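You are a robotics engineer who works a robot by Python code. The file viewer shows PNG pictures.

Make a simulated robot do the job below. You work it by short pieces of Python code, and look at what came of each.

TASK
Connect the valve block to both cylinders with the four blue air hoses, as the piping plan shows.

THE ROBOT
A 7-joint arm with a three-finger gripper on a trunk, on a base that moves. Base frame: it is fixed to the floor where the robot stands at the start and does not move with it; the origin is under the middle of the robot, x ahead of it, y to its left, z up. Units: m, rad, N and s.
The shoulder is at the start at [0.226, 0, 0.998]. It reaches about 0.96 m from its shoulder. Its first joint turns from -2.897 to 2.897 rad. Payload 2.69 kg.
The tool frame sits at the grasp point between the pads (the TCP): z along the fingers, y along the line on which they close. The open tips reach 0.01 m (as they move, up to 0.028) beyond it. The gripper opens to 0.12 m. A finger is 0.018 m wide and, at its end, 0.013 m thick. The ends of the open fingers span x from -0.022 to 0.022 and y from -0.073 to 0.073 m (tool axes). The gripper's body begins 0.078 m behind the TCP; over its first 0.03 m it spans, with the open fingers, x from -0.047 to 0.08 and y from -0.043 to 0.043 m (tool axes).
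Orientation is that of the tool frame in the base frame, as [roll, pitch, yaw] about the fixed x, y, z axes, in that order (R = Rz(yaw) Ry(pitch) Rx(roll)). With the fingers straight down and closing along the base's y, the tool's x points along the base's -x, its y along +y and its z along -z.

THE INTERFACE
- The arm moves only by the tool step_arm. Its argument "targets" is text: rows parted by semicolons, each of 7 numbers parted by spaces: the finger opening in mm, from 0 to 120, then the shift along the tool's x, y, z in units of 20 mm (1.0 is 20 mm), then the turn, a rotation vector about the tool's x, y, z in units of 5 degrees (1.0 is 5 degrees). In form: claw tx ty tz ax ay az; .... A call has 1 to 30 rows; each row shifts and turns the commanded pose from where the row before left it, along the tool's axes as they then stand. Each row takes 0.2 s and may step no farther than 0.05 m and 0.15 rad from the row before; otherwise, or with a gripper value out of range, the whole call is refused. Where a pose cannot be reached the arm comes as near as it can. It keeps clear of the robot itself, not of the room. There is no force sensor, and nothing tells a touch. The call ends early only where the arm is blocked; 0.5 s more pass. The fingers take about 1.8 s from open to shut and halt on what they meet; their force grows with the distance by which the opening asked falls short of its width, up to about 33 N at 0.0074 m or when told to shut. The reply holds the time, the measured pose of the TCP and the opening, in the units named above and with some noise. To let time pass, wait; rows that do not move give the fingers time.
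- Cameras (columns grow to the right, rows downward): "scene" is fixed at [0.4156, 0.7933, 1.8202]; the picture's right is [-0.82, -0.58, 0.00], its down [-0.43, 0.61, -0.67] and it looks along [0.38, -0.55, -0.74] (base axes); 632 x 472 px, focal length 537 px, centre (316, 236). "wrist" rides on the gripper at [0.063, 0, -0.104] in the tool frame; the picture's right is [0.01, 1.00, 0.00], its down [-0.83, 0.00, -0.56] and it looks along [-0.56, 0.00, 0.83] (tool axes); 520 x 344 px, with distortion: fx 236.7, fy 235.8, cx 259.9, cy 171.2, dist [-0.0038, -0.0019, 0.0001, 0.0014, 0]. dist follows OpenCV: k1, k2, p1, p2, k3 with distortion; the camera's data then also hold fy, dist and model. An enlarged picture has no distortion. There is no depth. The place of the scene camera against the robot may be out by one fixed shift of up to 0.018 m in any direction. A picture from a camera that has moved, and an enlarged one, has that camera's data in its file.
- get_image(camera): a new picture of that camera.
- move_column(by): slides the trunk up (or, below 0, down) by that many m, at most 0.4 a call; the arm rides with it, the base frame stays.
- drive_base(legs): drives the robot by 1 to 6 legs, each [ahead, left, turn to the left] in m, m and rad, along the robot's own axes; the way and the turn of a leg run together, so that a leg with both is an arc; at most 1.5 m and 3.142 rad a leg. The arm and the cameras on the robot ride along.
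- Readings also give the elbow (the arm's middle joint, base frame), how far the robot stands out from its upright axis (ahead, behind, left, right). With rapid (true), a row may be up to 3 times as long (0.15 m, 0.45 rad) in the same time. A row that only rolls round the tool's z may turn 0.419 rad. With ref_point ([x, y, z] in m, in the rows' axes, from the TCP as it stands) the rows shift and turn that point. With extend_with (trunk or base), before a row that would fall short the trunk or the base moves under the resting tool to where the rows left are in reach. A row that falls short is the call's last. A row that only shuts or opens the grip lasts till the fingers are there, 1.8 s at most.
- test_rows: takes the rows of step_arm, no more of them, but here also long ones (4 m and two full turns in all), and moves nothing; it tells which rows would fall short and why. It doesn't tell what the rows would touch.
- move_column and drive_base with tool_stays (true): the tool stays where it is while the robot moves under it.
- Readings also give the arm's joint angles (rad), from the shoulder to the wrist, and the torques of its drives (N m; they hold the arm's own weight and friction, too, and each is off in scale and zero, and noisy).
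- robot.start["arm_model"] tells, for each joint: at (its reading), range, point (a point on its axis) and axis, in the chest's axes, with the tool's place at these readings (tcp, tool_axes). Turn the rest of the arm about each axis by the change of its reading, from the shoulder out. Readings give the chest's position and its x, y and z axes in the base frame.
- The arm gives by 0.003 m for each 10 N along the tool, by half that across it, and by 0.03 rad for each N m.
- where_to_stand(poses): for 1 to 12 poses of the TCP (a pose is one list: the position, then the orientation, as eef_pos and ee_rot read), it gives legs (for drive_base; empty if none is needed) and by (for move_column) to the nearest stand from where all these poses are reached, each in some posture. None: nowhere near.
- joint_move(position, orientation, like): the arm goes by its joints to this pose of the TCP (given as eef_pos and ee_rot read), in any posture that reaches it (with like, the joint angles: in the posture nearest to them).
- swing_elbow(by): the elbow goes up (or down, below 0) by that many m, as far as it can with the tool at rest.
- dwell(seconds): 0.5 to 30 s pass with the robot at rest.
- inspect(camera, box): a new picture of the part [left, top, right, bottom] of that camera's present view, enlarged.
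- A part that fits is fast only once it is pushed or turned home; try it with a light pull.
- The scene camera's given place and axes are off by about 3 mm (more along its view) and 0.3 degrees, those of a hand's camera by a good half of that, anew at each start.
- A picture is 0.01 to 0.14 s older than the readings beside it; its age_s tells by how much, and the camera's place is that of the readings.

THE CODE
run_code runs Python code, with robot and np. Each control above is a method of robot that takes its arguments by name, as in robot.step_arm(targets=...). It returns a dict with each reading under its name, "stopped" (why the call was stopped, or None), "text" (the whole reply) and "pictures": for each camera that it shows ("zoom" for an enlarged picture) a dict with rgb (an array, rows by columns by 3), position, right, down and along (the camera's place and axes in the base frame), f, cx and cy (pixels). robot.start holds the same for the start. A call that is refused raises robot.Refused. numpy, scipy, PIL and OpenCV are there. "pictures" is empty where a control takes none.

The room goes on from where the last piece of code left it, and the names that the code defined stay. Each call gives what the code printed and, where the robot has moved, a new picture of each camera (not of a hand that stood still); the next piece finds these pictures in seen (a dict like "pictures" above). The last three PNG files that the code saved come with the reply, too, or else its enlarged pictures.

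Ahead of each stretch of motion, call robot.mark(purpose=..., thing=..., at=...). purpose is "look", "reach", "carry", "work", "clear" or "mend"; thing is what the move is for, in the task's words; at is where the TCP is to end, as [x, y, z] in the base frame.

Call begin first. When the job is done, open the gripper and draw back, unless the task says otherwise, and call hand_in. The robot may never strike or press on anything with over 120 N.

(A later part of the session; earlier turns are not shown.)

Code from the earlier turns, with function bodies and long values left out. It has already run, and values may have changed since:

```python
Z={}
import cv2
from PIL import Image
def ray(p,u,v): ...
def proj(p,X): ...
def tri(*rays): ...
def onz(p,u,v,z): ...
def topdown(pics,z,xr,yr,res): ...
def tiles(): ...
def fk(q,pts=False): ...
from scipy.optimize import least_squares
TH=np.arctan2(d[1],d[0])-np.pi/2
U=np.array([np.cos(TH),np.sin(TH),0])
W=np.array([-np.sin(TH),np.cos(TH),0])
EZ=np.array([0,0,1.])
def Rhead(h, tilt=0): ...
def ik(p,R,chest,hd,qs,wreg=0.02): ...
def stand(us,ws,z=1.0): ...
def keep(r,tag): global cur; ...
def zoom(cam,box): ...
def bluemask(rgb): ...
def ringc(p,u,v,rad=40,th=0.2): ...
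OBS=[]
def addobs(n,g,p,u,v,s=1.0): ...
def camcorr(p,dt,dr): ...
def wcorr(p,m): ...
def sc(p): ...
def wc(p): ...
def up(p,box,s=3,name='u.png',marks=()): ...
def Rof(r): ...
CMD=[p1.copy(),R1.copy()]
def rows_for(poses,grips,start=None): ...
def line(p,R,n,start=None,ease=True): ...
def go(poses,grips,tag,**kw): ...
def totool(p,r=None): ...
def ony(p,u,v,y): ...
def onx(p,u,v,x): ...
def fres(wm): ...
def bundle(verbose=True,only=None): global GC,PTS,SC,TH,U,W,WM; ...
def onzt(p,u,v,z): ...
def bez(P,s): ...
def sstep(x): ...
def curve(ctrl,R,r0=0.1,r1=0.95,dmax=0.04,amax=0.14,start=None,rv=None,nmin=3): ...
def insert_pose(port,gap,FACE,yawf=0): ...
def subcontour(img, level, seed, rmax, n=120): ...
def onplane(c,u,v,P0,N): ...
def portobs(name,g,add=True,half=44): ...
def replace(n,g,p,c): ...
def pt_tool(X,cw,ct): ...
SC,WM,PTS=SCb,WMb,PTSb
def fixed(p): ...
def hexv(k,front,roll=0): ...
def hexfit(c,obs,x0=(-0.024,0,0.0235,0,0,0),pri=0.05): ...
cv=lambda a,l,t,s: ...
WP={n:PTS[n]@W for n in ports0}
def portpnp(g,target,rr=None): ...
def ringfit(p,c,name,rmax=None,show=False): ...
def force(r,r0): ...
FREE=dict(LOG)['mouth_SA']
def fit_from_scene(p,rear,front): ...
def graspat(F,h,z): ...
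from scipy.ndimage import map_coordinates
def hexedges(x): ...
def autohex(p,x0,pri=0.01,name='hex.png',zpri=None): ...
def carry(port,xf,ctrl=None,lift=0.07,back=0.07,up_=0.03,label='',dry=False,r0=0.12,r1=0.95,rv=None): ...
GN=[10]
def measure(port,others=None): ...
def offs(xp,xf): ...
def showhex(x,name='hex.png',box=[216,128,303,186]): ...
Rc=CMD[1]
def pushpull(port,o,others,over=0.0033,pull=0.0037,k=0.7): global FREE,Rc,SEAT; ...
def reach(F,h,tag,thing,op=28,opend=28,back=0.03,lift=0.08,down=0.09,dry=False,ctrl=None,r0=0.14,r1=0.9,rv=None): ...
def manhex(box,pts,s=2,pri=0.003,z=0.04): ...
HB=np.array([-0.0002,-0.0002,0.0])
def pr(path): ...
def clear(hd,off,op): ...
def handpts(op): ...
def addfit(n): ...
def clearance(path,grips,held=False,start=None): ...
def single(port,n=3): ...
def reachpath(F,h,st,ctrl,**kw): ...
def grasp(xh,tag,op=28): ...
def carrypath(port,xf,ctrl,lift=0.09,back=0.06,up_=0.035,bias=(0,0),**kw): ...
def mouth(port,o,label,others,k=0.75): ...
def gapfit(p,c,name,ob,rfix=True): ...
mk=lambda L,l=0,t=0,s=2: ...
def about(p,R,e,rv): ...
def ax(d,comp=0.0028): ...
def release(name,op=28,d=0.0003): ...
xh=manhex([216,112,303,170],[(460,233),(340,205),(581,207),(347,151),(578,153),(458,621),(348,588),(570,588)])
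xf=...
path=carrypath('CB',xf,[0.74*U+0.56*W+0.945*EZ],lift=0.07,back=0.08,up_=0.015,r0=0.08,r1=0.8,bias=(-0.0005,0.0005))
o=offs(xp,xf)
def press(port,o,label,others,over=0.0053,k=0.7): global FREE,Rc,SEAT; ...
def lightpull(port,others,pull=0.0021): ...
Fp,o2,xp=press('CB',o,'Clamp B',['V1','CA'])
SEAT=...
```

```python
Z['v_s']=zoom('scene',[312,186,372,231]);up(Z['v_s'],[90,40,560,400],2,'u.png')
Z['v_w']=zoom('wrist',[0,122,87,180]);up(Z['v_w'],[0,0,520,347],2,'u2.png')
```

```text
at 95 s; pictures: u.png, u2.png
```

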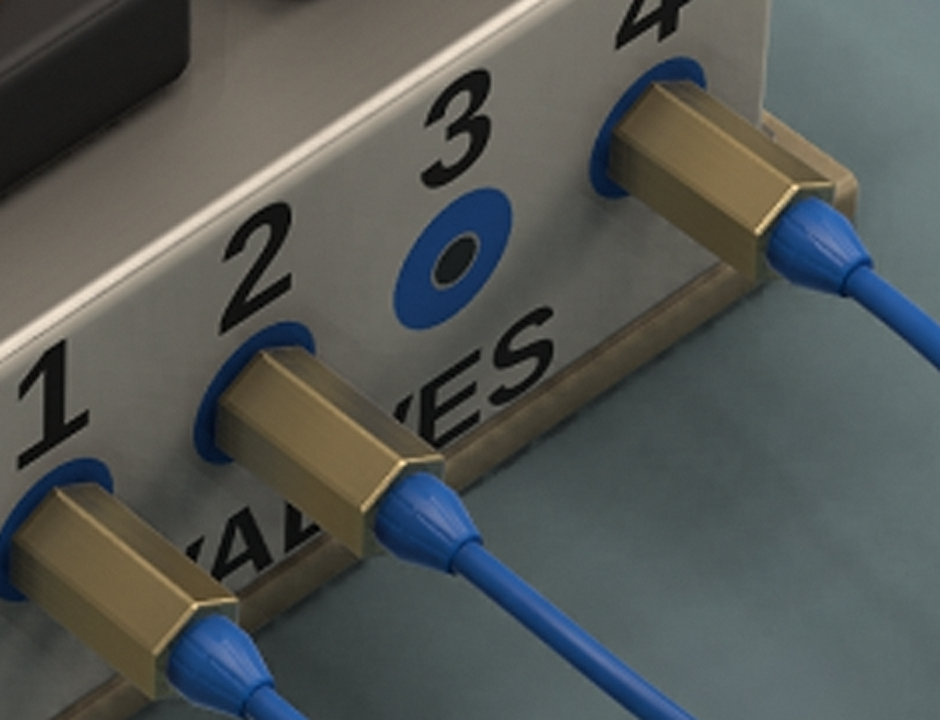

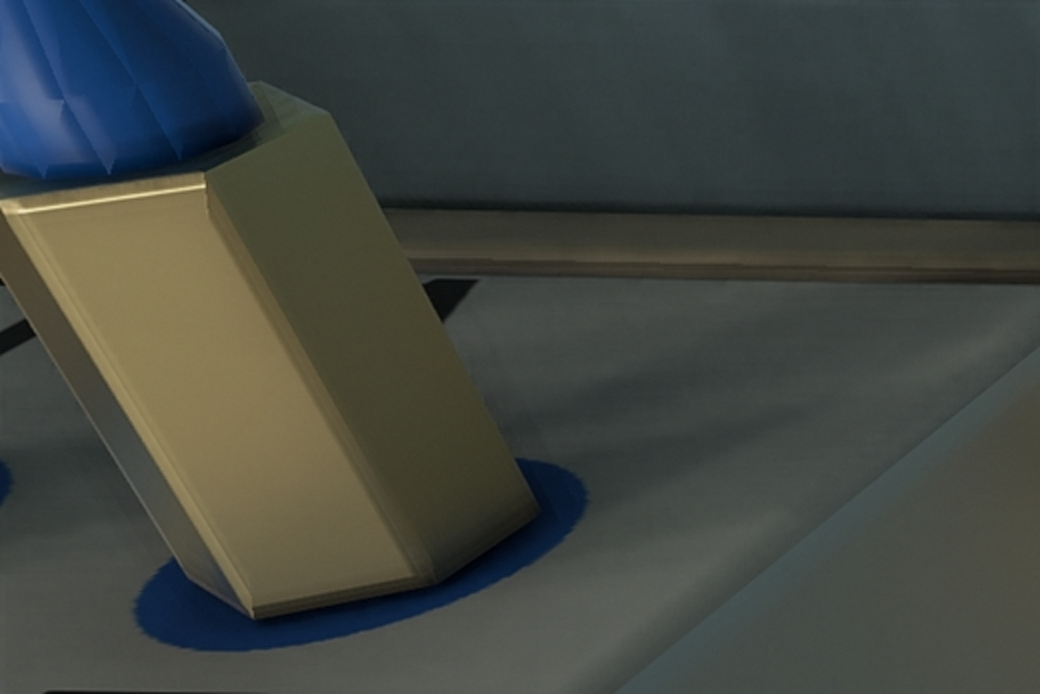

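```python
def crescent(p,c,name,verbose=True):
    o=ringfit(p,c,name);C=PTS[name]+o[1][0]/1000*W+o[1][1]/1000*EZ
    a=p['rgb'].astype(np.float32);b=cv2.GaussianBlur(a[...,2]-a[...,0],(0,0),0.5)
    v=C-c['position'];sh=-np.array([v@W,v[2]])/(v@U)*-1   # apparent shift of the hex face per unit gap
    sh=np.array([v@W,v[2]])/(v@U)
    ang0=np.arctan2(-sh[1],-sh[0]);inner=[];outer=[]
    for an in ang0+np.radians(np.linspace(-62,62,48)):
        rr=np.arange(0.003,0.012,0.00003);e=np.cos(an)*W+np.sin(an)*EZ;uv=np.array([proj(c,C+r_*e) for r_ in rr])
        pv=map_coordinates(b,[uv[:,1],uv[:,0]],order=1);k=pv.argmax();pk=pv[k]
        lo=np.median(pv[max(0,k-90):max(1,k-60)]);hi=np.median(pv[-30:])
        i=k
        while i>0 and pv[i]>(pk+lo)/2:i-=1
        j=k
        while j<len(rr)-1 and pv[j]>(pk+hi)/2:j+=1
        inner.append(rr[i]*np.array([np.cos(an),np.sin(an)]));outer.append(rr[j])
    inner=np.array(inner)
    def res(x):
        q=inner-x[0]*sh;n=np.radians(np.arange(6)*60.)+x[1]
        return ((q@np.array([np.cos(n),np.sin(n)])).max(1)-0.0065)/0.0001
    s=least_squares(res,[0.0003,0],loss='soft_l1',x_scale=[1e-3,.1])
    if verbose:print(name,'gap mm %.2f'%(s.x[0]*1000),'roll %.1f'%np.degrees(s.x[1]),'outer %.2f'%(np.mean(outer)*1000),'res',np.median(np.abs(s.fun)).round(2),'shift',sh.round(2),'ring',o[1].round(2))
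    return s.x[0]
for i in range(2):
    p=zoom('scene',[306+i*.3,186+i*.2,376+i*.3,238+i*.2])
    for n in('V1','V2','V4'):crescent(p,sc(p),n)
crescent(Z['l_s'],sc(Z['l_s']),'SA');crescent(Z['t_s'],sc(Z['t_s']),'SB')
crescent(Z['v_w'],wc(Z['v_w']),'V1');crescent(Z['t_sa'],wc(Z['t_sa']),'SA');crescent(Z['t_v'],wc(Z['t_v']),'V1');crescent(Z['t_v'],wc(Z['t_v']),'V2')
p=zoom('wrist',[216,138,303,196]);crescent(p,wc(p),'CB')
```

```text
V1 gap mm 0.10 roll -1.6 outer 9.64 res 1.68 shift [-0.97 -1.43] ring [-0.19 -0.22  9.6 ]
V2 gap mm 0.09 roll -1.7 outer 9.65 res 2.19 shift [-1.02 -1.43] ring [-0.28 -0.26  9.58]
V4 gap mm -0.01 roll 0.0 outer 9.64 res 0.97 shift [-1.12 -1.43] ring [-0.09 -0.27  9.64]
V1 gap mm 0.11 roll -3.1 outer 9.63 res 1.86 shift [-0.97 -1.43] ring [-0.19 -0.21  9.6 ]
V2 gap mm 0.07 roll -7.4 outer 9.65 res 2.26 shift [-1.02 -1.43] ring [-0.27 -0.26  9.59]
V4 gap mm 0.00 roll 1.1 outer 9.62 res 1.06 shift [-1.12 -1.43] ring [-0.07 -0.26  9.63]
SA gap mm 0.22 roll -1.1 outer 9.66 res 1.87 shift [-1.35 -1.43] ring [-0.01 -0.26  9.62]
SB gap mm 0.11 roll -7.2 outer 9.61 res 1.15 shift [-1.47 -1.43] ring [-0.06 -0.28  9.62]
V1 gap mm -0.24 roll -3.7 outer 9.49 res 2.28 shift [-1.68 -1.47] ring [1.75 1.42 9.48]
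SA gap mm -0.39 roll 10.2 outer 9.72 res 2.88 shift [-1.67 -1.43] ring [-2.1 -1.7  9.7]
V1 gap mm -0.29 roll 0.9 outer 9.63 res 2.93 shift [ 1.11 -1.42] ring [-1.01 -0.89  9.61]
V2 gap mm -0.31 roll -13.0 outer 9.42 res 2.08 shift [ 0.75 -1.42] ring [-1.03 -1.    9.62]
CB gap mm -0.09 roll 2.9 outer 9.38 res 2.24 shift [ 0.02 -1.46] ring [-0.22  1.56  9.41]
at 95 s; pictures: 356_zoom.png, 357_zoom.png, 358_zoom.png
```

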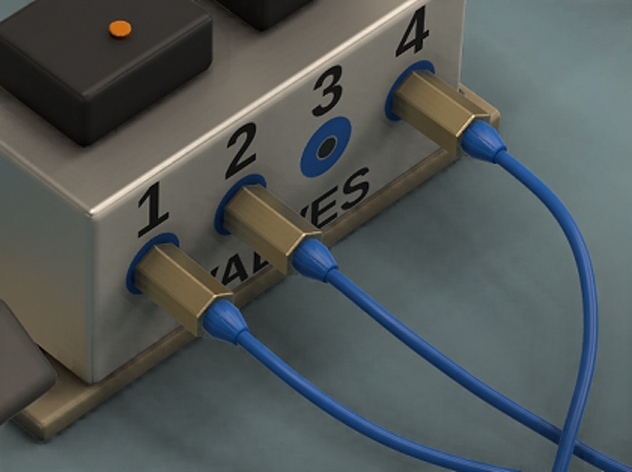

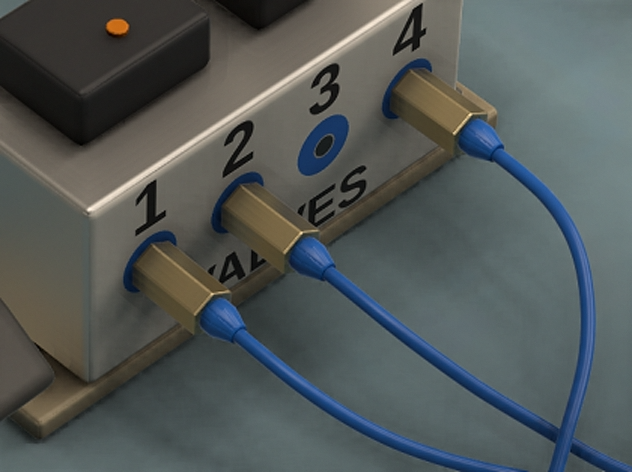

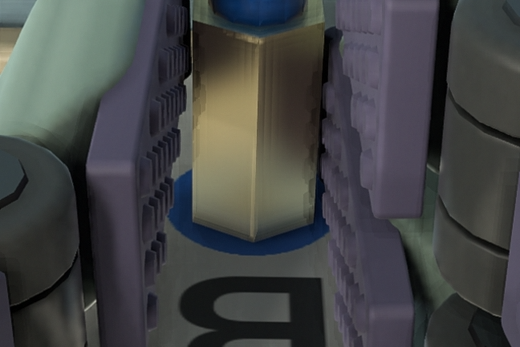

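```python
def overlay(p,c,name,S=8,half=45):
    o=ringfit(p,c,name);C=PTS[name]+o[1][0]/1000*W+o[1][1]/1000*EZ;uv=proj(c,C);k=p['f']/np.linalg.norm(C-c['position'])/4000
    S2=S/k;M=np.array([[S2,0,half*S-uv[0]*S2],[0,S2,half*S-uv[1]*S2]])*1.0
    im=cv2.warpAffine(np.ascontiguousarray(p['rgb']),M,(2*half*S,2*half*S),flags=cv2.INTER_CUBIC);im=np.clip(im.astype(float)*1.5,0,255).astype(np.uint8)
    for kk in range(-1,3):
        for g_,col in((0,(255,0,0)),(0.001,(255,255,0))):
            q=M@np.r_[proj(c,C-g_*U+Rhead(TH)@hexv(kk,1)),1];cv2.circle(im,tuple((q*16).astype(int)),32,col,-1,cv2.LINE_AA,4)
    cv2.putText(im,name,(8,24),0,0.8,(255,255,255),2);return im
p=zoom('scene',[306,186,376,238])
ims=[overlay(p,sc(p),n,5) for n in('V1','V2','V4')]+[overlay(Z['l_s'],sc(Z['l_s']),'SA',5),overlay(Z['t_s'],sc(Z['t_s']),'SB',5)]
Image.fromarray(np.vstack([np.hstack(ims[:3]),np.hstack(ims[3:]+[ims[0]*0])])).save('u.png')
```

```text
at 95 s; pictures: u.png
```

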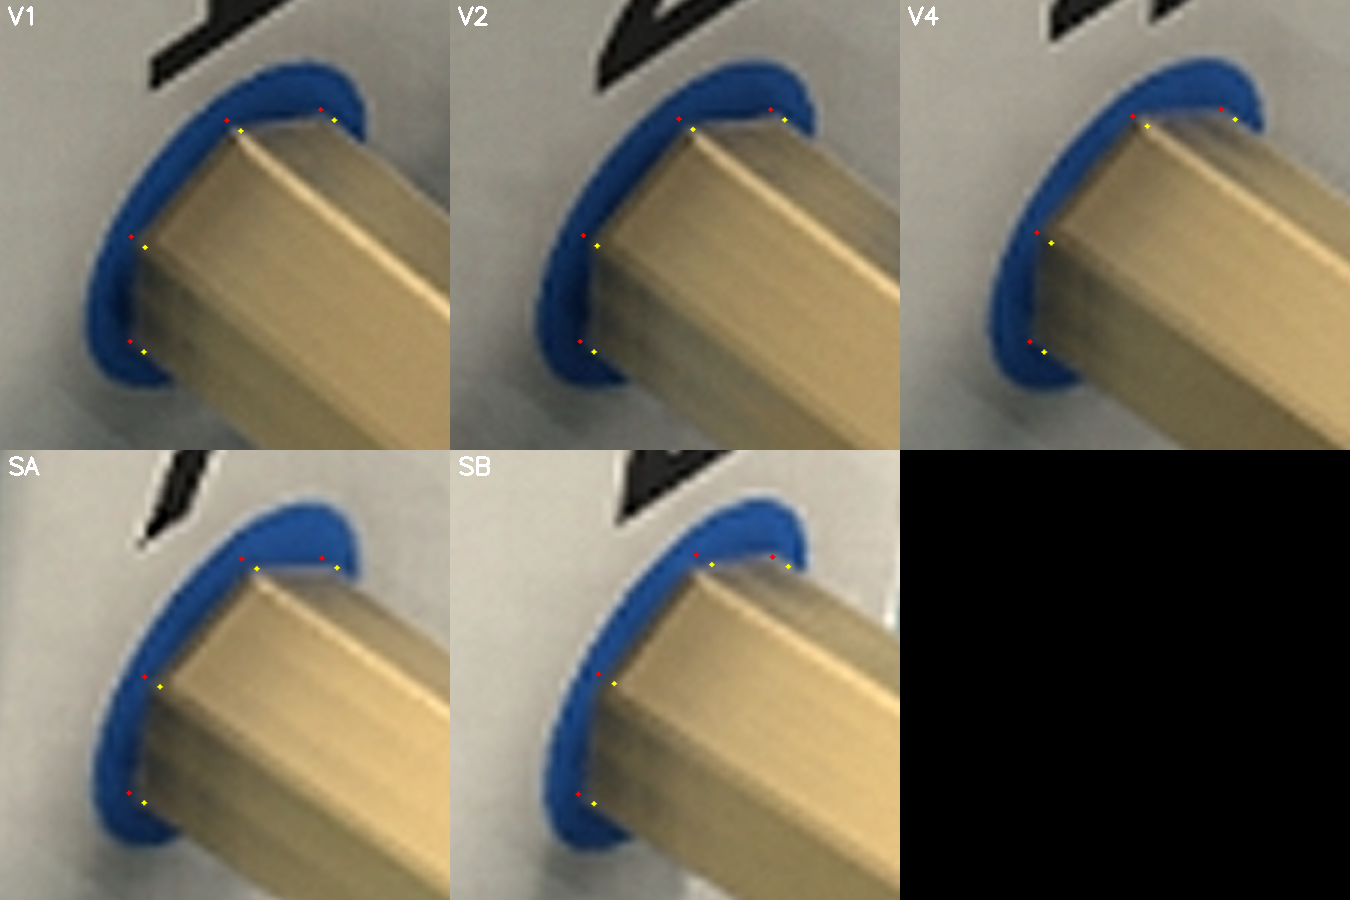

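```python
addfit('CB')
def measure(port,others=None):
    g='q%d'%GN[0];GN[0]+=1
    wp=robot.get_image(camera='wrist')['pictures']['wrist']
    for n in (others or [n for n in WP if n!=port])+[port]:
        uv=proj(wc(wp),PTS[n])
        if 5<uv[0]<515 and 5<uv[1]<280:
            l=np.clip(uv[0]-44,0,520-88);t=np.clip(uv[1]-29,0,344-58)
            p=zoom('wrist',[l,t,l+88,t+58]);o=ringfit(p,wc(p),n)
            ok=o[2]>0.42 and np.hypot(*o[1][:2])<7.5
            if ok:addobs(n,g,p,*o[0],1.0);print('  ',n,o[1].round(1),round(o[2],2),end='')
    print();x=portpnp(g,port);OBS[:]=[o for o in OBS if o[1]!=g];return x
WR=np.array([-0.0243,-0.0002,0.0232])
def hop(frm,port,label,op0,op1,run=True):
    st=(SEAT-0.0005*U,Rc);R=Rhead(TH+0.011);g=PTS[port]-R@WR;gp=g+0.019*EZ-0.005*U-0.0007*W
    far=abs((gp-st[0])@W)>0.05
    path=curve([st[0]+0.05*EZ-0.002*U,gp+(0.03 if far else 0.012)*EZ-(0.012 if far else 0.002)*U,gp],R,start=st,dmax=0.035 if far else 0.018)
    grips=[op0]*2+[op1]*(len(path)-2);clearance(path,grips,start=st)
    t=robot.test_rows(targets=rows_for([st]+path,[op0]+grips))['text'];assert 'every row' in t,t
    if not run:pr(path);return
    release(frm,op=op0)
    robot.mark(purpose='mend',thing='blue air hose, fitting in '+label+' to be pressed fully home',at=g.tolist())
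    go(path,grips,'above_'+port);return measure(port)
xp=hop('Clamp B','V1','valve port 1',26,20.5)
showhex(np.r_[xp[:3]+[0.0004,0,0],0,-0.02,0.011],box=[200,110,320,190])
```

```text
{'valve': (np.float64(7.9), 6), 'sol': (np.float64(18.4), 6), 'clamp': (np.float64(1.4), 0), 'V2': (np.float64(8.7), 6), 'V2cone': (np.float64(12.5), 6), 'V1': (np.float64(6.9), 6), 'V1cone': (np.float64(10.6), 6), 'CB': (np.float64(1.1), 0), 'CBcone': (np.float64(3.5), 0)}
rel_Clamp B stopped: None pos [0.9281, 0.2094, 0.9146] rot [-3.136, 0.001, 2.957] grip 0.0265 q [0.565, 1.885, -1.459, 1.676, 1.894, -1.649, 1.126] t 96.0
   err pos mm [ 0.5113  0.9011 -1.2181] rot mrad (base) [-5.6811  0.0584  5.2395]
above_V1 stopped: None pos [0.8894, 0.0644, 0.9338] rot [-3.141, 0.002, 2.951] grip 0.0206 q [0.922, 1.861, -1.356, 1.78, 1.899, -1.71, 0.902] t 97.9
   err pos mm [-2.0177 -2.0822 -0.9725] rot mrad (base) [-0.962  -1.8509  1.3461]
   V3 [0.5 1.3 9.5] 0.94   V4 [0.8 1.3 9.5] 0.69   CB [-2.9  1.7  9.4] 0.71   V1 [-0.5  1.4  9.5] 0.72
port in tool mm [-31.592    1.9238  42.9128] rot [-0.0001 -0.      0.0019] res [ 0.   0.1 -0.  -0.1  0.  -0.1 -0.   0.2] by reading [-30.8122   2.8567  41.2875]
at 98 s; pictures: scene, wrist, hex.png
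```

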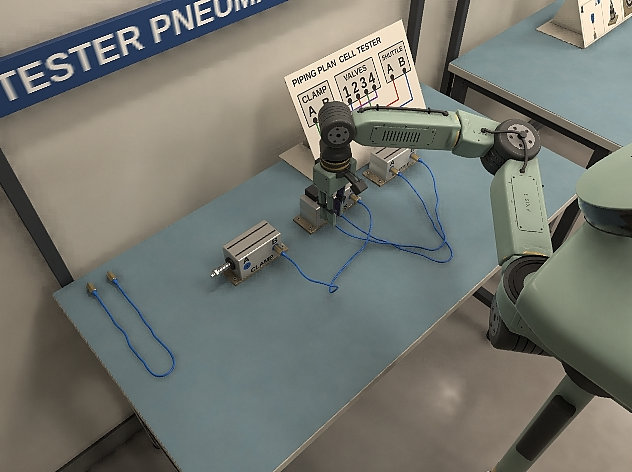

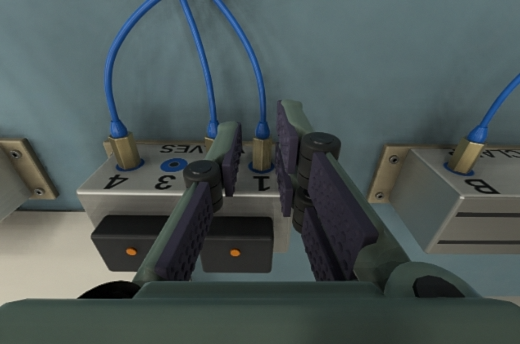

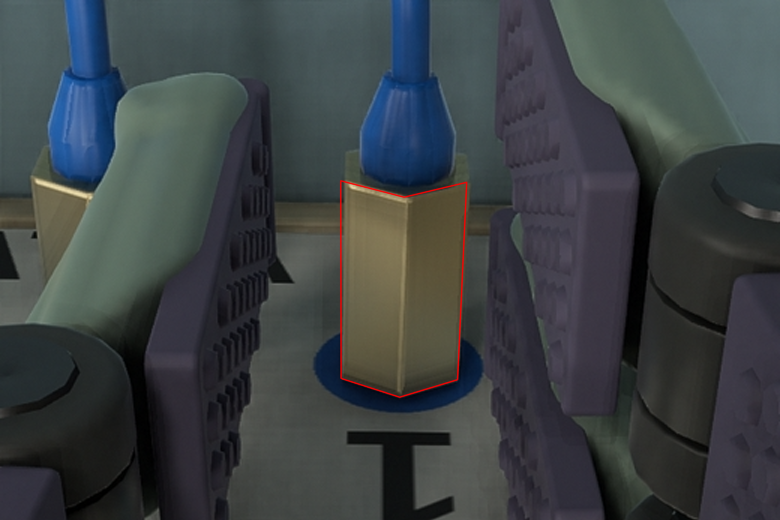

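```python
def regrip(port,xp,op,others=None):
    global xf
    Rt=Rof(cur);D=Rt@(xp[:3]-WR);g=CMD[0]+D;R=CMD[1];r0_=cur
    a=g-0.003*U;a[2]=CMD[0][2]-0.003
    r=go([(a,R),(g+0.008*EZ-0.001*U,R),(g+0.001*EZ,R),(g,R),(g,R),(g,R)],[op]*5+[0],'regrip_'+port);print('force',force(r,r0_))
    xp=measure(port,others);xf=np.r_[xp[:3]-HB+[0.0005,0,0],0,-0.005,0.011]
    if abs(xp[1]-WR[1])>0.001 or not 0.020<xp[2]<0.025 or not -0.027<xp[0]<-0.0228 or not 0.014<r['gripper_width']<0.0165:
        showhex(xf,box=[216,128,303,186]);return None
    r=go([(g+d*U,R) for d in(-0.005,-0.010,-0.0125)],0,'out_'+port)
    xp=measure(port,others);o=offs(xp,xf);showhex(xf,box=[216,138,303,196]);return o
o=regrip('V1',xp,20.5)
```

```text
regrip_V1 stopped: None pos [0.8976, 0.0667, 0.9158] rot [-3.139, 0.002, 2.95] grip 0.0152 q [0.902, 1.834, -1.389, 1.775, 1.864, -1.691, 0.908] t 99.7
   err pos mm [-1.4165 -0.4672  0.7269] rot mrad (base) [-2.9263 -1.4692  0.3441]
force [0.4 2.6 0.2]
   V3 [-1.7  1.1  9.5] 1.0   V4 [-1.4  1.   9.5] 0.69   CB [-3.8  1.2  9.5] 0.72   V1 [-2.4  1.1  9.5] 0.51
port in tool mm [-24.4672  -1.2884  23.7479] rot [-0.0014 -0.      0.0005] res [ 0.1  0.  -0.1  0.1  0.   0.  -0.  -0.1] by reading [-23.2334  -0.8959  23.2764]
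at 100 s; pictures: scene, wrist, hex.png
```

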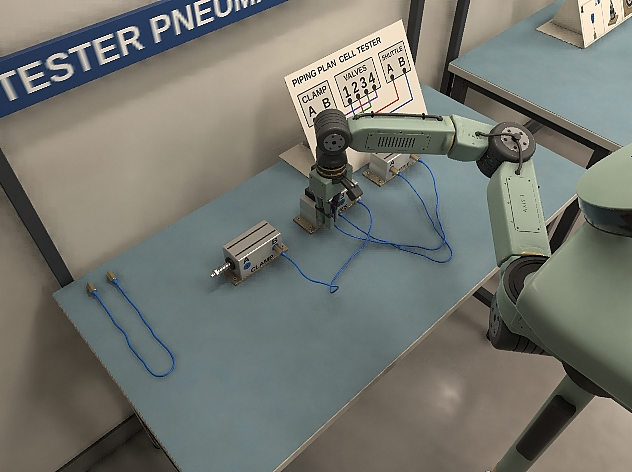

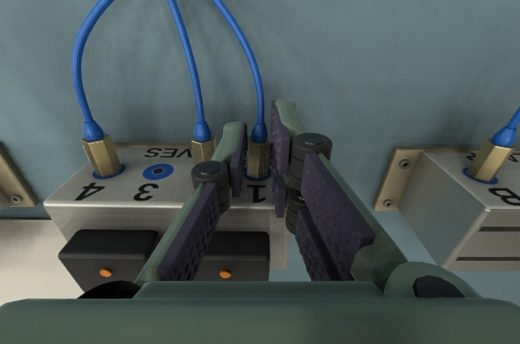

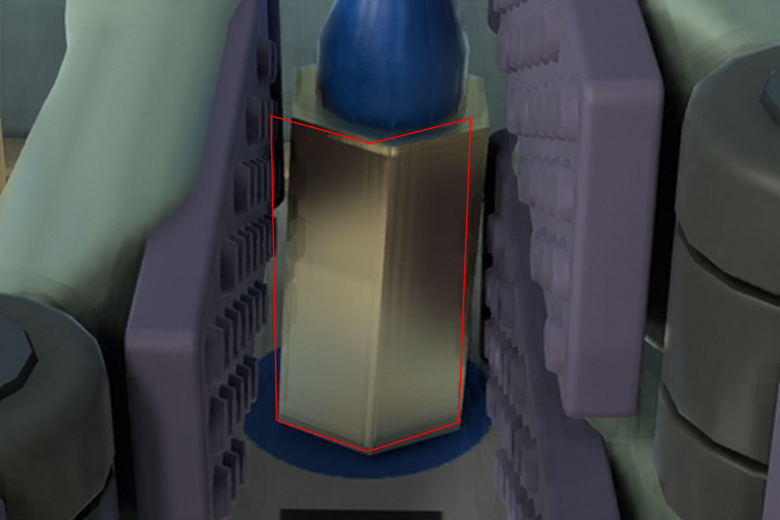

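```python
g=CMD[0]-0.0016*W;R=CMD[1]
r=go([(g+d*U,R) for d in(-0.002,-0.007,-0.011,-0.0125)],0,'out_V1')
xp=measure('V1');p=zoom('wrist',[216,128,303,186]);up(p,[0,0,520,347],2,'u.png')
```

```text
out_V1 stopped: None pos [0.8857, 0.0677, 0.9145] rot [3.141, 0.003, 2.95] grip 0.0152 q [0.929, 1.829, -1.375, 1.819, 1.869, -1.689, 0.925] t 100.8
   err pos mm [-0.7506 -0.4194 -0.5731] rot mrad (base) [ 0.01   -3.058   0.3476]
   V3 [-1.1 -1.8  9.6] 1.0   V4 [-1.1 -1.8  9.6] 0.7   CB [-0.9 -1.8  9.6] 0.72   V1 [-1.2 -1.9  9.6] 0.87
port in tool mm [-35.8748  -0.2305  23.1683] rot [-0.0024 -0.      0.0025] res [ 0.1 -0.1 -0.1 -0.   0.  -0.1 -0.1  0.2] by reading [-35.0866   0.315   22.033 ]
at 101 s; pictures: scene, wrist, u.png
```

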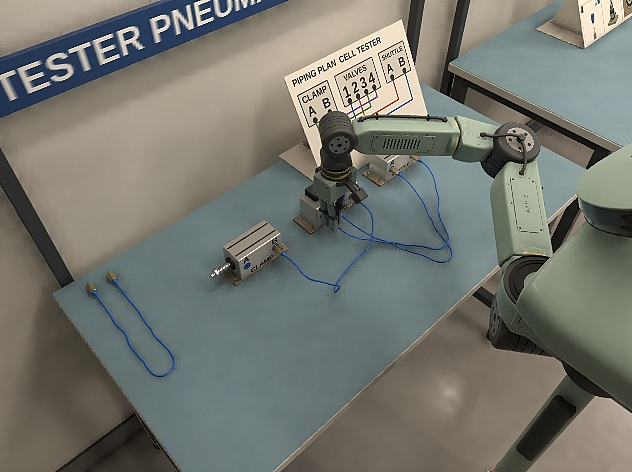

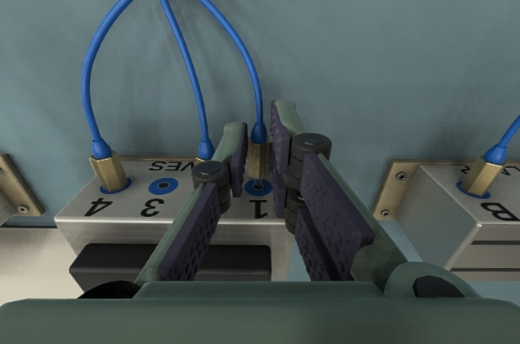

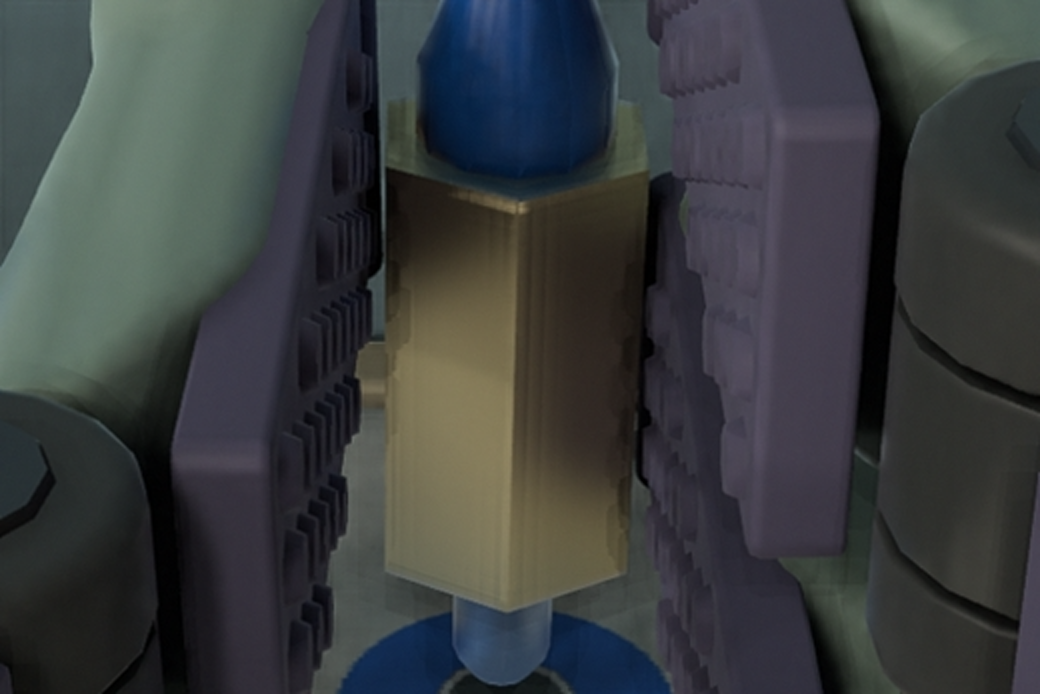

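```python
xf=manhex([216,128,303,186],[(520,202),(385,168),(649,171),(389,101),(642,103),(508,612),(385,572),(627,575)],z=0.0235,pri=0.02)
o=offs(xp,xf)
def presshome(port,o,label,others=None):
    global SEAT
    Fp,o2,xp=press(port,o,label,others)
    if Fp[0]>11.5 and o2[0]<0.0004:
        SEAT=SEAT+(0.0053-Fp[0]/2600)*U;lightpull(port,others);return True
    return False
ok=presshome('V1',o,'valve port 1');print(ok)
```

```text
face mm [-24.4598  -0.2568  23.6678] rot deg [ 0.9598 -0.4933  1.2635] rms 0.48 sd [0.1348 0.0379 0.2028] [0.2403 0.2073 0.0967]
gap,left,up mm [11.2093  0.3828  0.5324] axis yaw,pitch deg [-0.4631  0.6762]
push_V1 stopped: None pos [0.8974, 0.066, 0.9147] rot [3.14, 0.001, 2.957] grip 0.0152 q [0.906, 1.838, -1.393, 1.772, 1.871, -1.686, 0.894] t 102.2
   err pos mm [-4.9337  0.8753 -0.3801] rot mrad (base) [ 4.3149 13.266   7.3593]
force u,w,z [13.   1.5  0.6]
   V3 [-0.2  1.5  9.5] 1.0   V4 [0.1 1.5 9.5] 0.69   CB [-1.8  1.1  9.5] 0.72   V1 [-0.8  1.4  9.5] 0.49
port in tool mm [-24.4835  -0.4316  23.3201] rot [-0.0019 -0.     -0.0004] res [ 0.2 -0.1 -0.1  0.1  0.  -0.  -0.1  0. ] by reading [-23.3186  -0.4296  22.1501]
gap,left,up mm [-0.177   0.022   0.3475] axis yaw,pitch deg [-0.2295  0.5594]
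pull_V1 stopped: None pos [0.8974, 0.0661, 0.9147] rot [3.138, 0.001, 2.95] grip 0.0152 q [0.909, 1.838, -1.389, 1.777, 1.871, -1.684, 0.902] t 102.8
   err pos mm [ 1.6793 -0.3854 -0.7457] rot mrad (base) [ 3.3362 -1.6664  0.3485]
force u,w,z [-2.9  0.1  0.9]
   V3 [-1.9 -2.2  9.7] 1.0   V4 [-2.3 -2.3  9.8] 0.71   CB [ 0.3 -1.3  9.7] 0.72   V1 [-1.1 -2.   9.7] 0.52
port in tool mm [-24.5078  -0.4185  23.3766] rot [-0.0025 -0.      0.0023] res [ 0.2 -0.  -0.1 -0.   0.  -0.1 -0.1  0.1] by reading [-23.3398  -0.4087  22.1495]
gap,left,up mm [-0.1528  0.0358  0.2911] axis yaw,pitch deg [-0.4789  0.5579]
True
at 103 s; pictures: scene, wrist, hex0.png, hex.png
```

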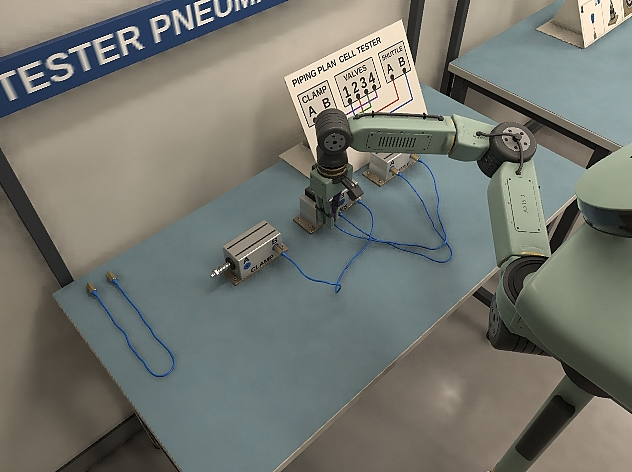

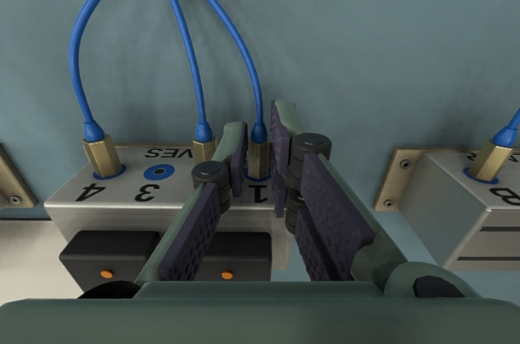

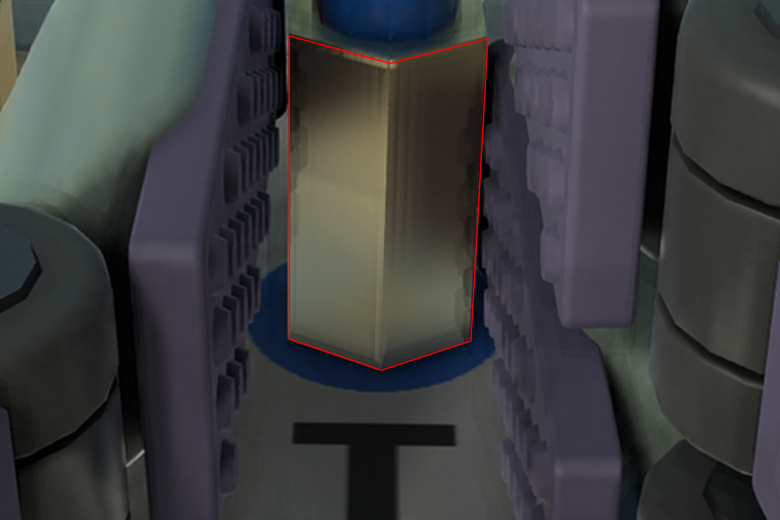

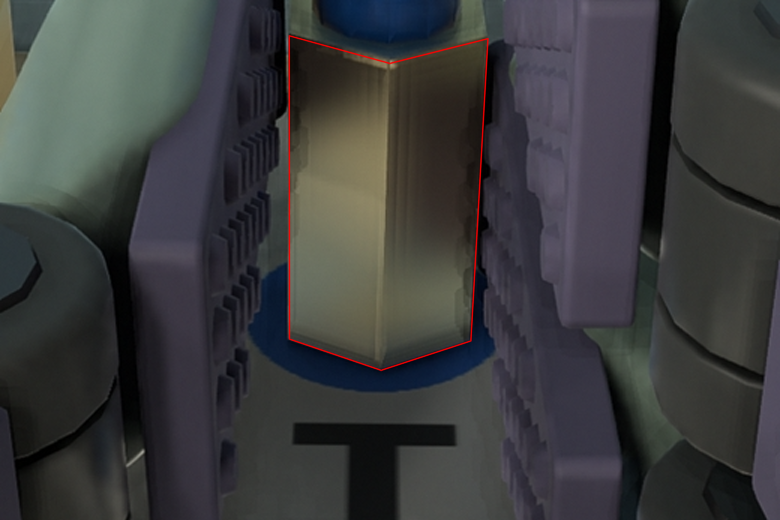

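```python
Z['w_4']=zoom('wrist',[62,128,149,186]);up(Z['w_4'],[0,0,520,347],2,'u.png')
Z['w_cb']=zoom('wrist',[433,132,520,190]);up(Z['w_cb'],[0,0,520,347],2,'u2.png')
```

```text
at 103 s; pictures: u.png, u2.png
```

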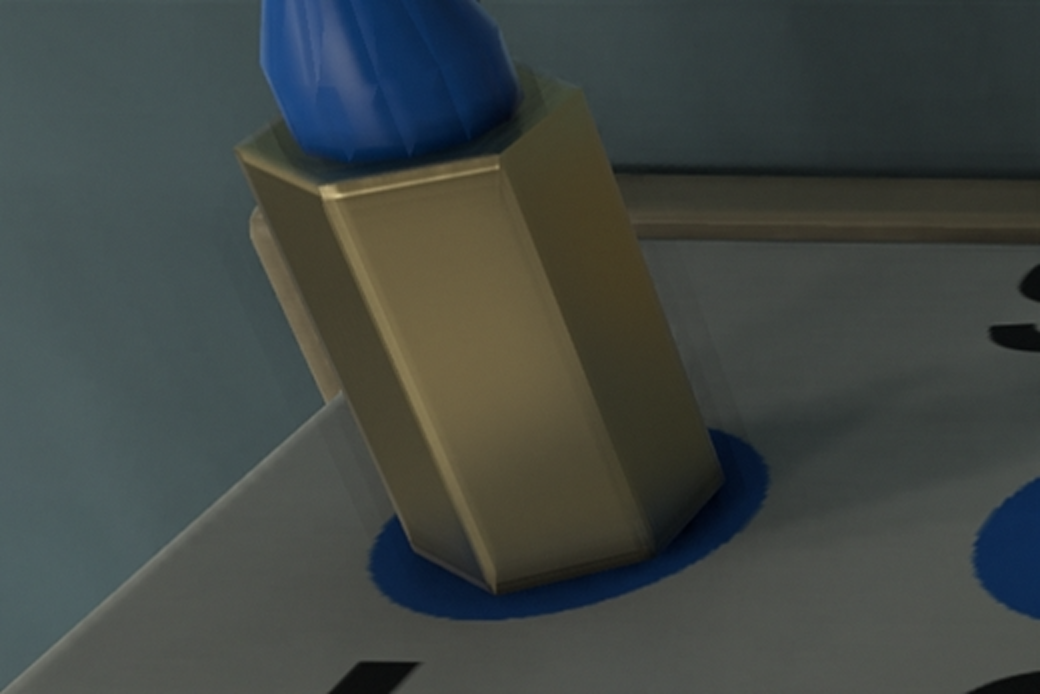

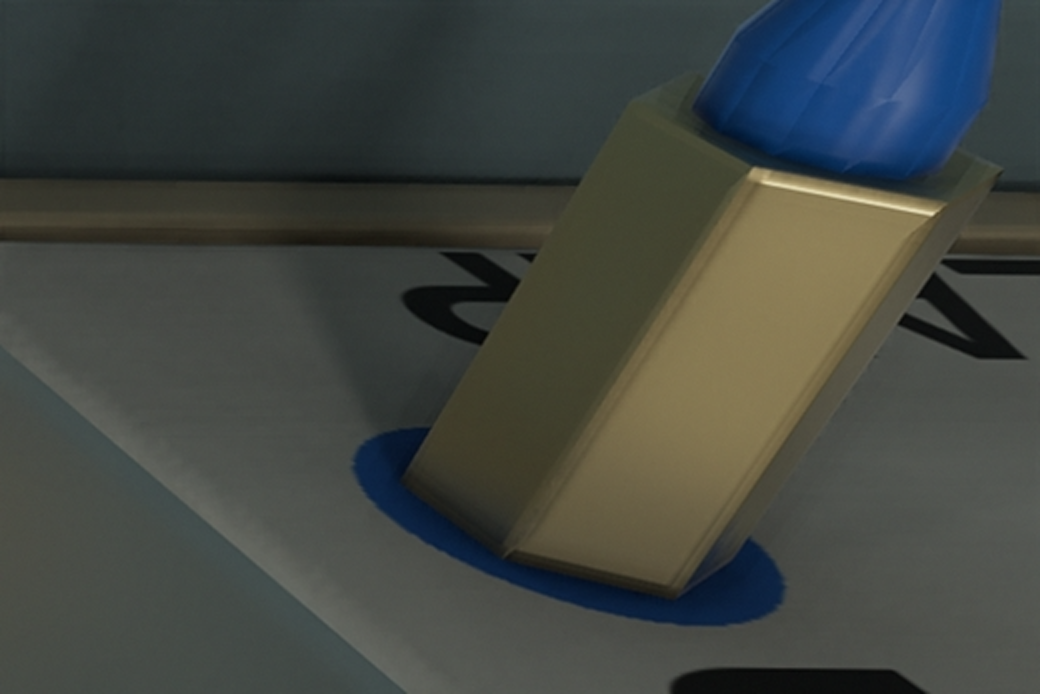

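```python
gapfit(Z['w_4'],wc(Z['w_4']),'V4',mk([(0,0,(323,187)),(-1,0,(235,151)),(1,0,(498,154)),(2,0,(581,88)),(0,1,(497,595)),(-1,1,(413,550)),(1,1,(654,556)),(2,1,(724,480))]))
gapfit(Z['w_cb'],wc(Z['w_cb']),'CB',mk([(0,0,(945,203)),(-1,0,(752,167)),(-2,0,(632,102)),(1,0,(1001,169)),(0,1,(677,599)),(-1,1,(505,557)),(-2,1,(402,480)),(1,1,(733,560))]))
gapfit(Z['v_w'],wc(Z['v_w']),'V1',mk([(0,1,(255,619)),(-1,1,(188,578)),(1,1,(435,584)),(2,1,(540,510)),(1,0,(205,171)),(2,0,(328,112)),(0,0,(6,200))]))
```

```text
V4 gap mm 0.04 +- 0.06 roll,pitch,yaw [-0.8  0.5  0.6] off [-0.0922 -0.0434] rms 1.45 ring [-2.34 -2.29  9.76] 0.71
CB gap mm 0.05 +- 0.06 roll,pitch,yaw [ 1.  -0.5 -0. ] off [ 0.0862 -0.0102] rms 1.25 ring [ 0.29 -1.36  9.68] 0.72
V1 gap mm 0.25 +- 0.06 roll,pitch,yaw [ 1.3 -1.5  1.1] off [ 0.0002 -0.1061] rms 1.77 ring [1.75 1.42 9.48] 0.72
at 103 s; pictures: none, as the robot has not moved
```

```python
OFF=(SEAT+Rc@(xf[:3]+HB))-PTS['V1'];print('commanded frame minus map (u,w,z)',OFF@U*1000,OFF@W*1000,OFF[2]*1000)
def hop(frm,port,label,op0,op1):
    global GMAP
    st=(SEAT-0.0005*U,Rc);R=Rhead(TH+0.011);GMAP=PTS[port]+OFF-R@WR;gp=GMAP+0.019*EZ-0.005*U
    far=abs((gp-st[0])@W)>0.05
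    path=curve([st[0]+0.05*EZ-0.002*U,gp+(0.03 if far else 0.02)*EZ-(0.012 if far else 0.002)*U,gp],R,start=st,dmax=0.035 if far else 0.02)
    grips=[op0]*2+[op1]*(len(path)-2);clearance(path,grips,start=st)
    t=robot.test_rows(targets=rows_for([st]+path,[op0]+grips))['text'];assert 'every row' in t,t
    release(frm,op=op0)
    robot.mark(purpose='mend',thing='blue air hose, fitting in '+label+' to be pressed fully home',at=GMAP.tolist())
    go(path,grips,'above_'+port);xp=measure(port)
    g=CMD[0]+Rof(cur)@(xp[:3]-WR);d=g-GMAP;print('seen minus map (u,w,z)',d@U*1000,d@W*1000,d[2]*1000)
    return xp
xp=hop('valve port 1','V2','valve port 2',20.5,20.5)
showhex(np.r_[xp[:3]+[0.0004,0,0],0,-0.01,0.011],box=[200,110,320,190])
```

```text
commanded frame minus map (u,w,z) 1.676690956169585 -0.08236476486864248 -0.7946018225912788
{'valve': (np.float64(2.2), 0), 'sol': (np.float64(12.8), 0), 'V2': (np.float64(1.7), 0), 'V2cone': (np.float64(4.2), 0), 'V1': (np.float64(2.0), 1), 'V1cone': (np.float64(4.5), 1)}
rel_valve port 1 stopped: None pos [0.8972, 0.0674, 0.9156] rot [3.138, 0.003, 2.95] grip 0.0206 q [0.909, 1.838, -1.389, 1.78, 1.871, -1.682, 0.904] t 103.5
   err pos mm [-0.0879  1.2371  0.1543] rot mrad (base) [ 2.955  -3.6297  0.3521]
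above_V2 stopped: None pos [0.8863, 0.0365, 0.9332] rot [3.138, 0.003, 2.95] grip 0.0206 q [0.976, 1.845, -1.353, 1.775, 1.885, -1.717, 0.843] t 105.1
   err pos mm [-0.4621  1.0615 -0.7732] rot mrad (base) [ 2.955  -3.6297  0.3521]
   V4 [-1.5 -1.1  9.7] 0.69   CB [-1.5 -0.5  9.6] 0.72   V2 [-1.5 -1.   9.6] 0.73
port in tool mm [-29.1895  -1.5268  41.012 ] rot [-0.0025 -0.      0.002 ] res [-0.  0. -0. -0.  0. -0.] by reading [-28.1577  -1.2642  40.7125]
seen minus map (u,w,z) -0.04307710496639252 -1.206657994643246 1.1981213773719634
at 105 s; pictures: scene, wrist, hex.png
```

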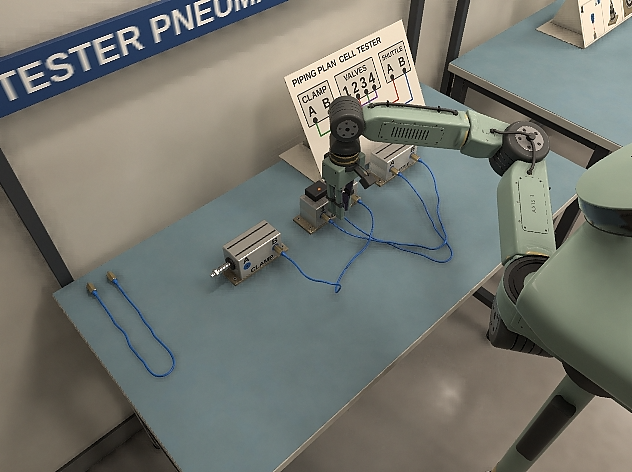

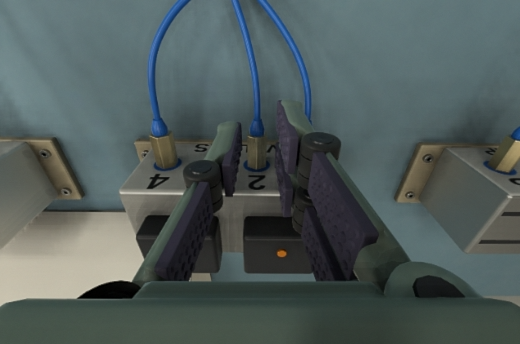

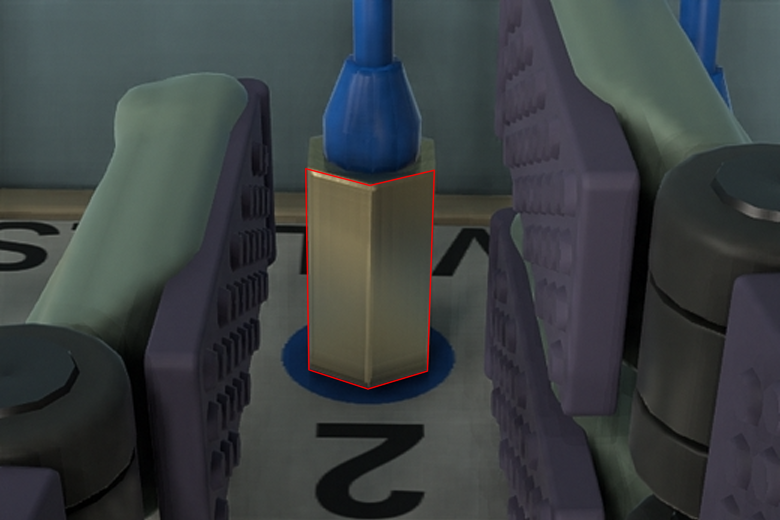

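```python
def regrip(port,xp,op,k=0.7):
    global xf
    g=CMD[0]+Rof(cur)@(xp[:3]-WR);g=GMAP+k*(g-GMAP);R=CMD[1];r0_=cur
    a=g-0.003*U;a[2]=CMD[0][2]-0.003
    r=go([(a,R),(g+0.008*EZ-0.001*U,R),(g+0.001*EZ,R),(g,R),(g,R),(g,R)],[op]*5+[0],'regrip_'+port);print('force',force(r,r0_))
    xp=measure(port)
    if abs(xp[1]-WR[1])>0.002 or not 0.020<xp[2]<0.0255 or not -0.027<xp[0]<-0.0228 or not 0.014<r['gripper_width']<0.0165:return None
    g=g+1.3*(xp[1]+0.0003)*W
    r=go([(g+d*U,R) for d in(-0.003,-0.008,-0.0125)],0,'out_'+port)
    xf=np.r_[xp[0]+0.0002,-0.0001,xp[2],0,-0.01,0.012]
    xp=measure(port);p=zoom('wrist',[216,128,303,186]);up(p,[0,0,520,347],2,'u.png');offs(xp,xf);return xp
xp=regrip('V2',xp,20.5)
```

```text
regrip_V2 stopped: None pos [0.8908, 0.0344, 0.913] rot [3.138, 0.003, 2.95] grip 0.0153 q [0.97, 1.817, -1.379, 1.78, 1.852, -1.698, 0.843] t 106.9
   err pos mm [-0.6597  0.7905 -2.8119] rot mrad (base) [ 2.955  -3.6297  0.3521]
force [ 0.7  0.1 -0.4]
   V4 [-0.5 -1.   9.6] 0.69   V2 [-1.  -1.   9.5] 0.53
port in tool mm [-24.9476  -0.5983  22.4409] rot [-0.0022 -0.      0.0032] res [-0.   0.1  0.  -0.1] by reading [-23.4008   0.0131  20.5026]
out_V2 stopped: None pos [0.8794, 0.0345, 0.9153] rot [3.138, 0.003, 2.95] grip 0.0153 q [0.998, 1.815, -1.365, 1.822, 1.859, -1.7, 0.86] t 107.9
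   err pos mm [ 0.2619 -1.249  -0.5119] rot mrad (base) [ 2.955  -3.6297  0.3521]
   V4 [0.1 1.3 9.5] 0.69   V2 [-0.7  1.4  9.5] 0.72
port in tool mm [-36.748    1.112   23.6367] rot [-0.0018 -0.      0.0023] res [-0.   0.1  0.  -0.1] by reading [-34.6043   2.0774  22.8437]
gap,left,up mm [11.7835  1.5753 -1.1582] axis yaw,pitch deg [0.0945 0.7423]
at 108 s; pictures: scene, wrist, u.png
```

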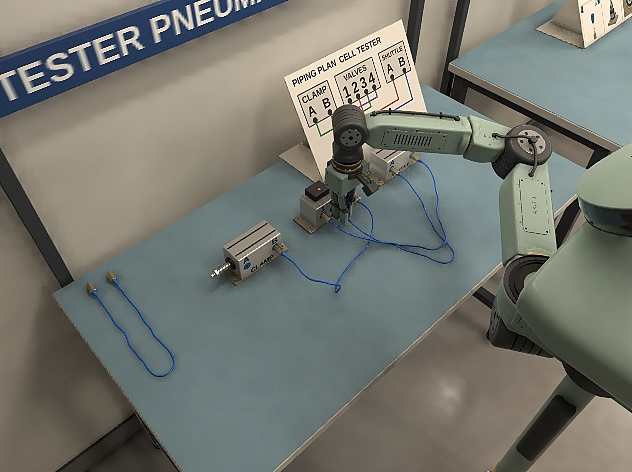

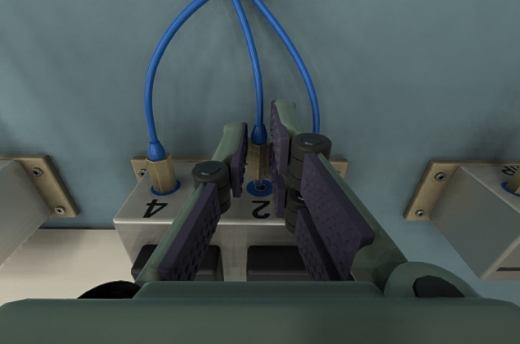

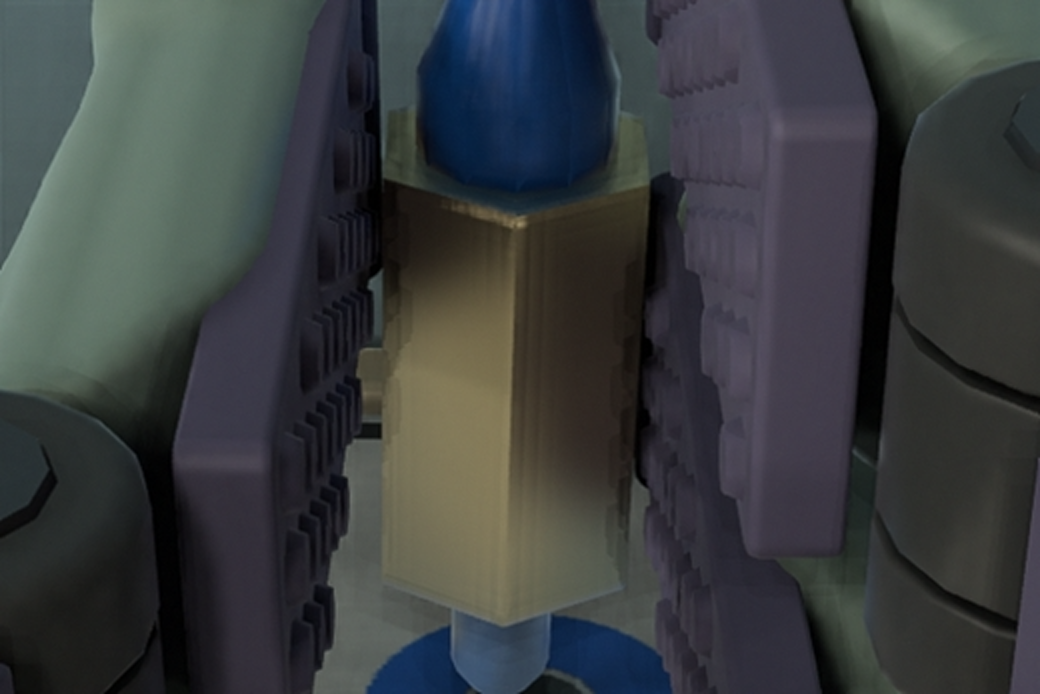

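```python
xf=manhex([216,128,303,186],[(518,216),(383,180),(649,184),(388,111),(642,115),(505,628),(383,585),(627,589)],z=0.0235,pri=0.02)
o=offs(xp,xf)
ok=presshome('V2',o*[1,0.8,0.8],'valve port 2');print(ok)
```

```text
face mm [-24.4035  -0.3108  22.3098] rot deg [ 0.525  -0.2892  1.2964] rms 0.4 sd [0.1346 0.0376 0.2   ] [0.2374 0.2046 0.0957]
gap,left,up mm [12.1249  1.7911 -1.2878] axis yaw,pitch deg [-0.5125  0.4633]
push_V2 stopped: None pos [0.8914, 0.0347, 0.9138] rot [-3.139, -0.002, 2.956] grip 0.0153 q [0.965, 1.827, -1.388, 1.768, 1.862, -1.698, 0.834] t 109.2
   err pos mm [-4.6859  1.4144 -0.9261] rot mrad (base) [ 0.7736 16.9959  6.3298]
force u,w,z [14.3  1.5  0.7]
   V4 [-0.9  0.4  9.6] 0.69   V2 [-1.1  0.3  9.6] 0.5
port in tool mm [-24.3994  -0.4087  22.0986] rot [ 0.0004  0.     -0.0006] res [ 0. -0. -0.  0.] by reading [-22.9704  -0.4046  21.1874]
gap,left,up mm [-0.2054  0.0992  0.2114] axis yaw,pitch deg [-0.333   0.1838]
pull_V2 stopped: None pos [0.8914, 0.0348, 0.9139] rot [3.141, -0.002, 2.953] grip 0.0153 q [0.969, 1.826, -1.382, 1.773, 1.862, -1.7, 0.838] t 109.9
   err pos mm [ 2.4365  0.0488 -1.1907] rot mrad (base) [0.9602 1.8518 3.3461]
force u,w,z [-1.4  1.6  2.4]
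   V4 [-1.   0.5  9.7] 0.69   V2 [-1.1  0.3  9.6] 0.49
port in tool mm [-24.3825  -0.4219  22.2133] rot [-0.0008 -0.      0.0011] res [-0.  0.  0. -0.] by reading [-22.9906  -0.5016  21.2859]
gap,left,up mm [-0.2222  0.0855  0.097 ] axis yaw,pitch deg [-0.4073  0.1801]
True
at 110 s; pictures: scene, wrist, hex0.png, hex.png
```

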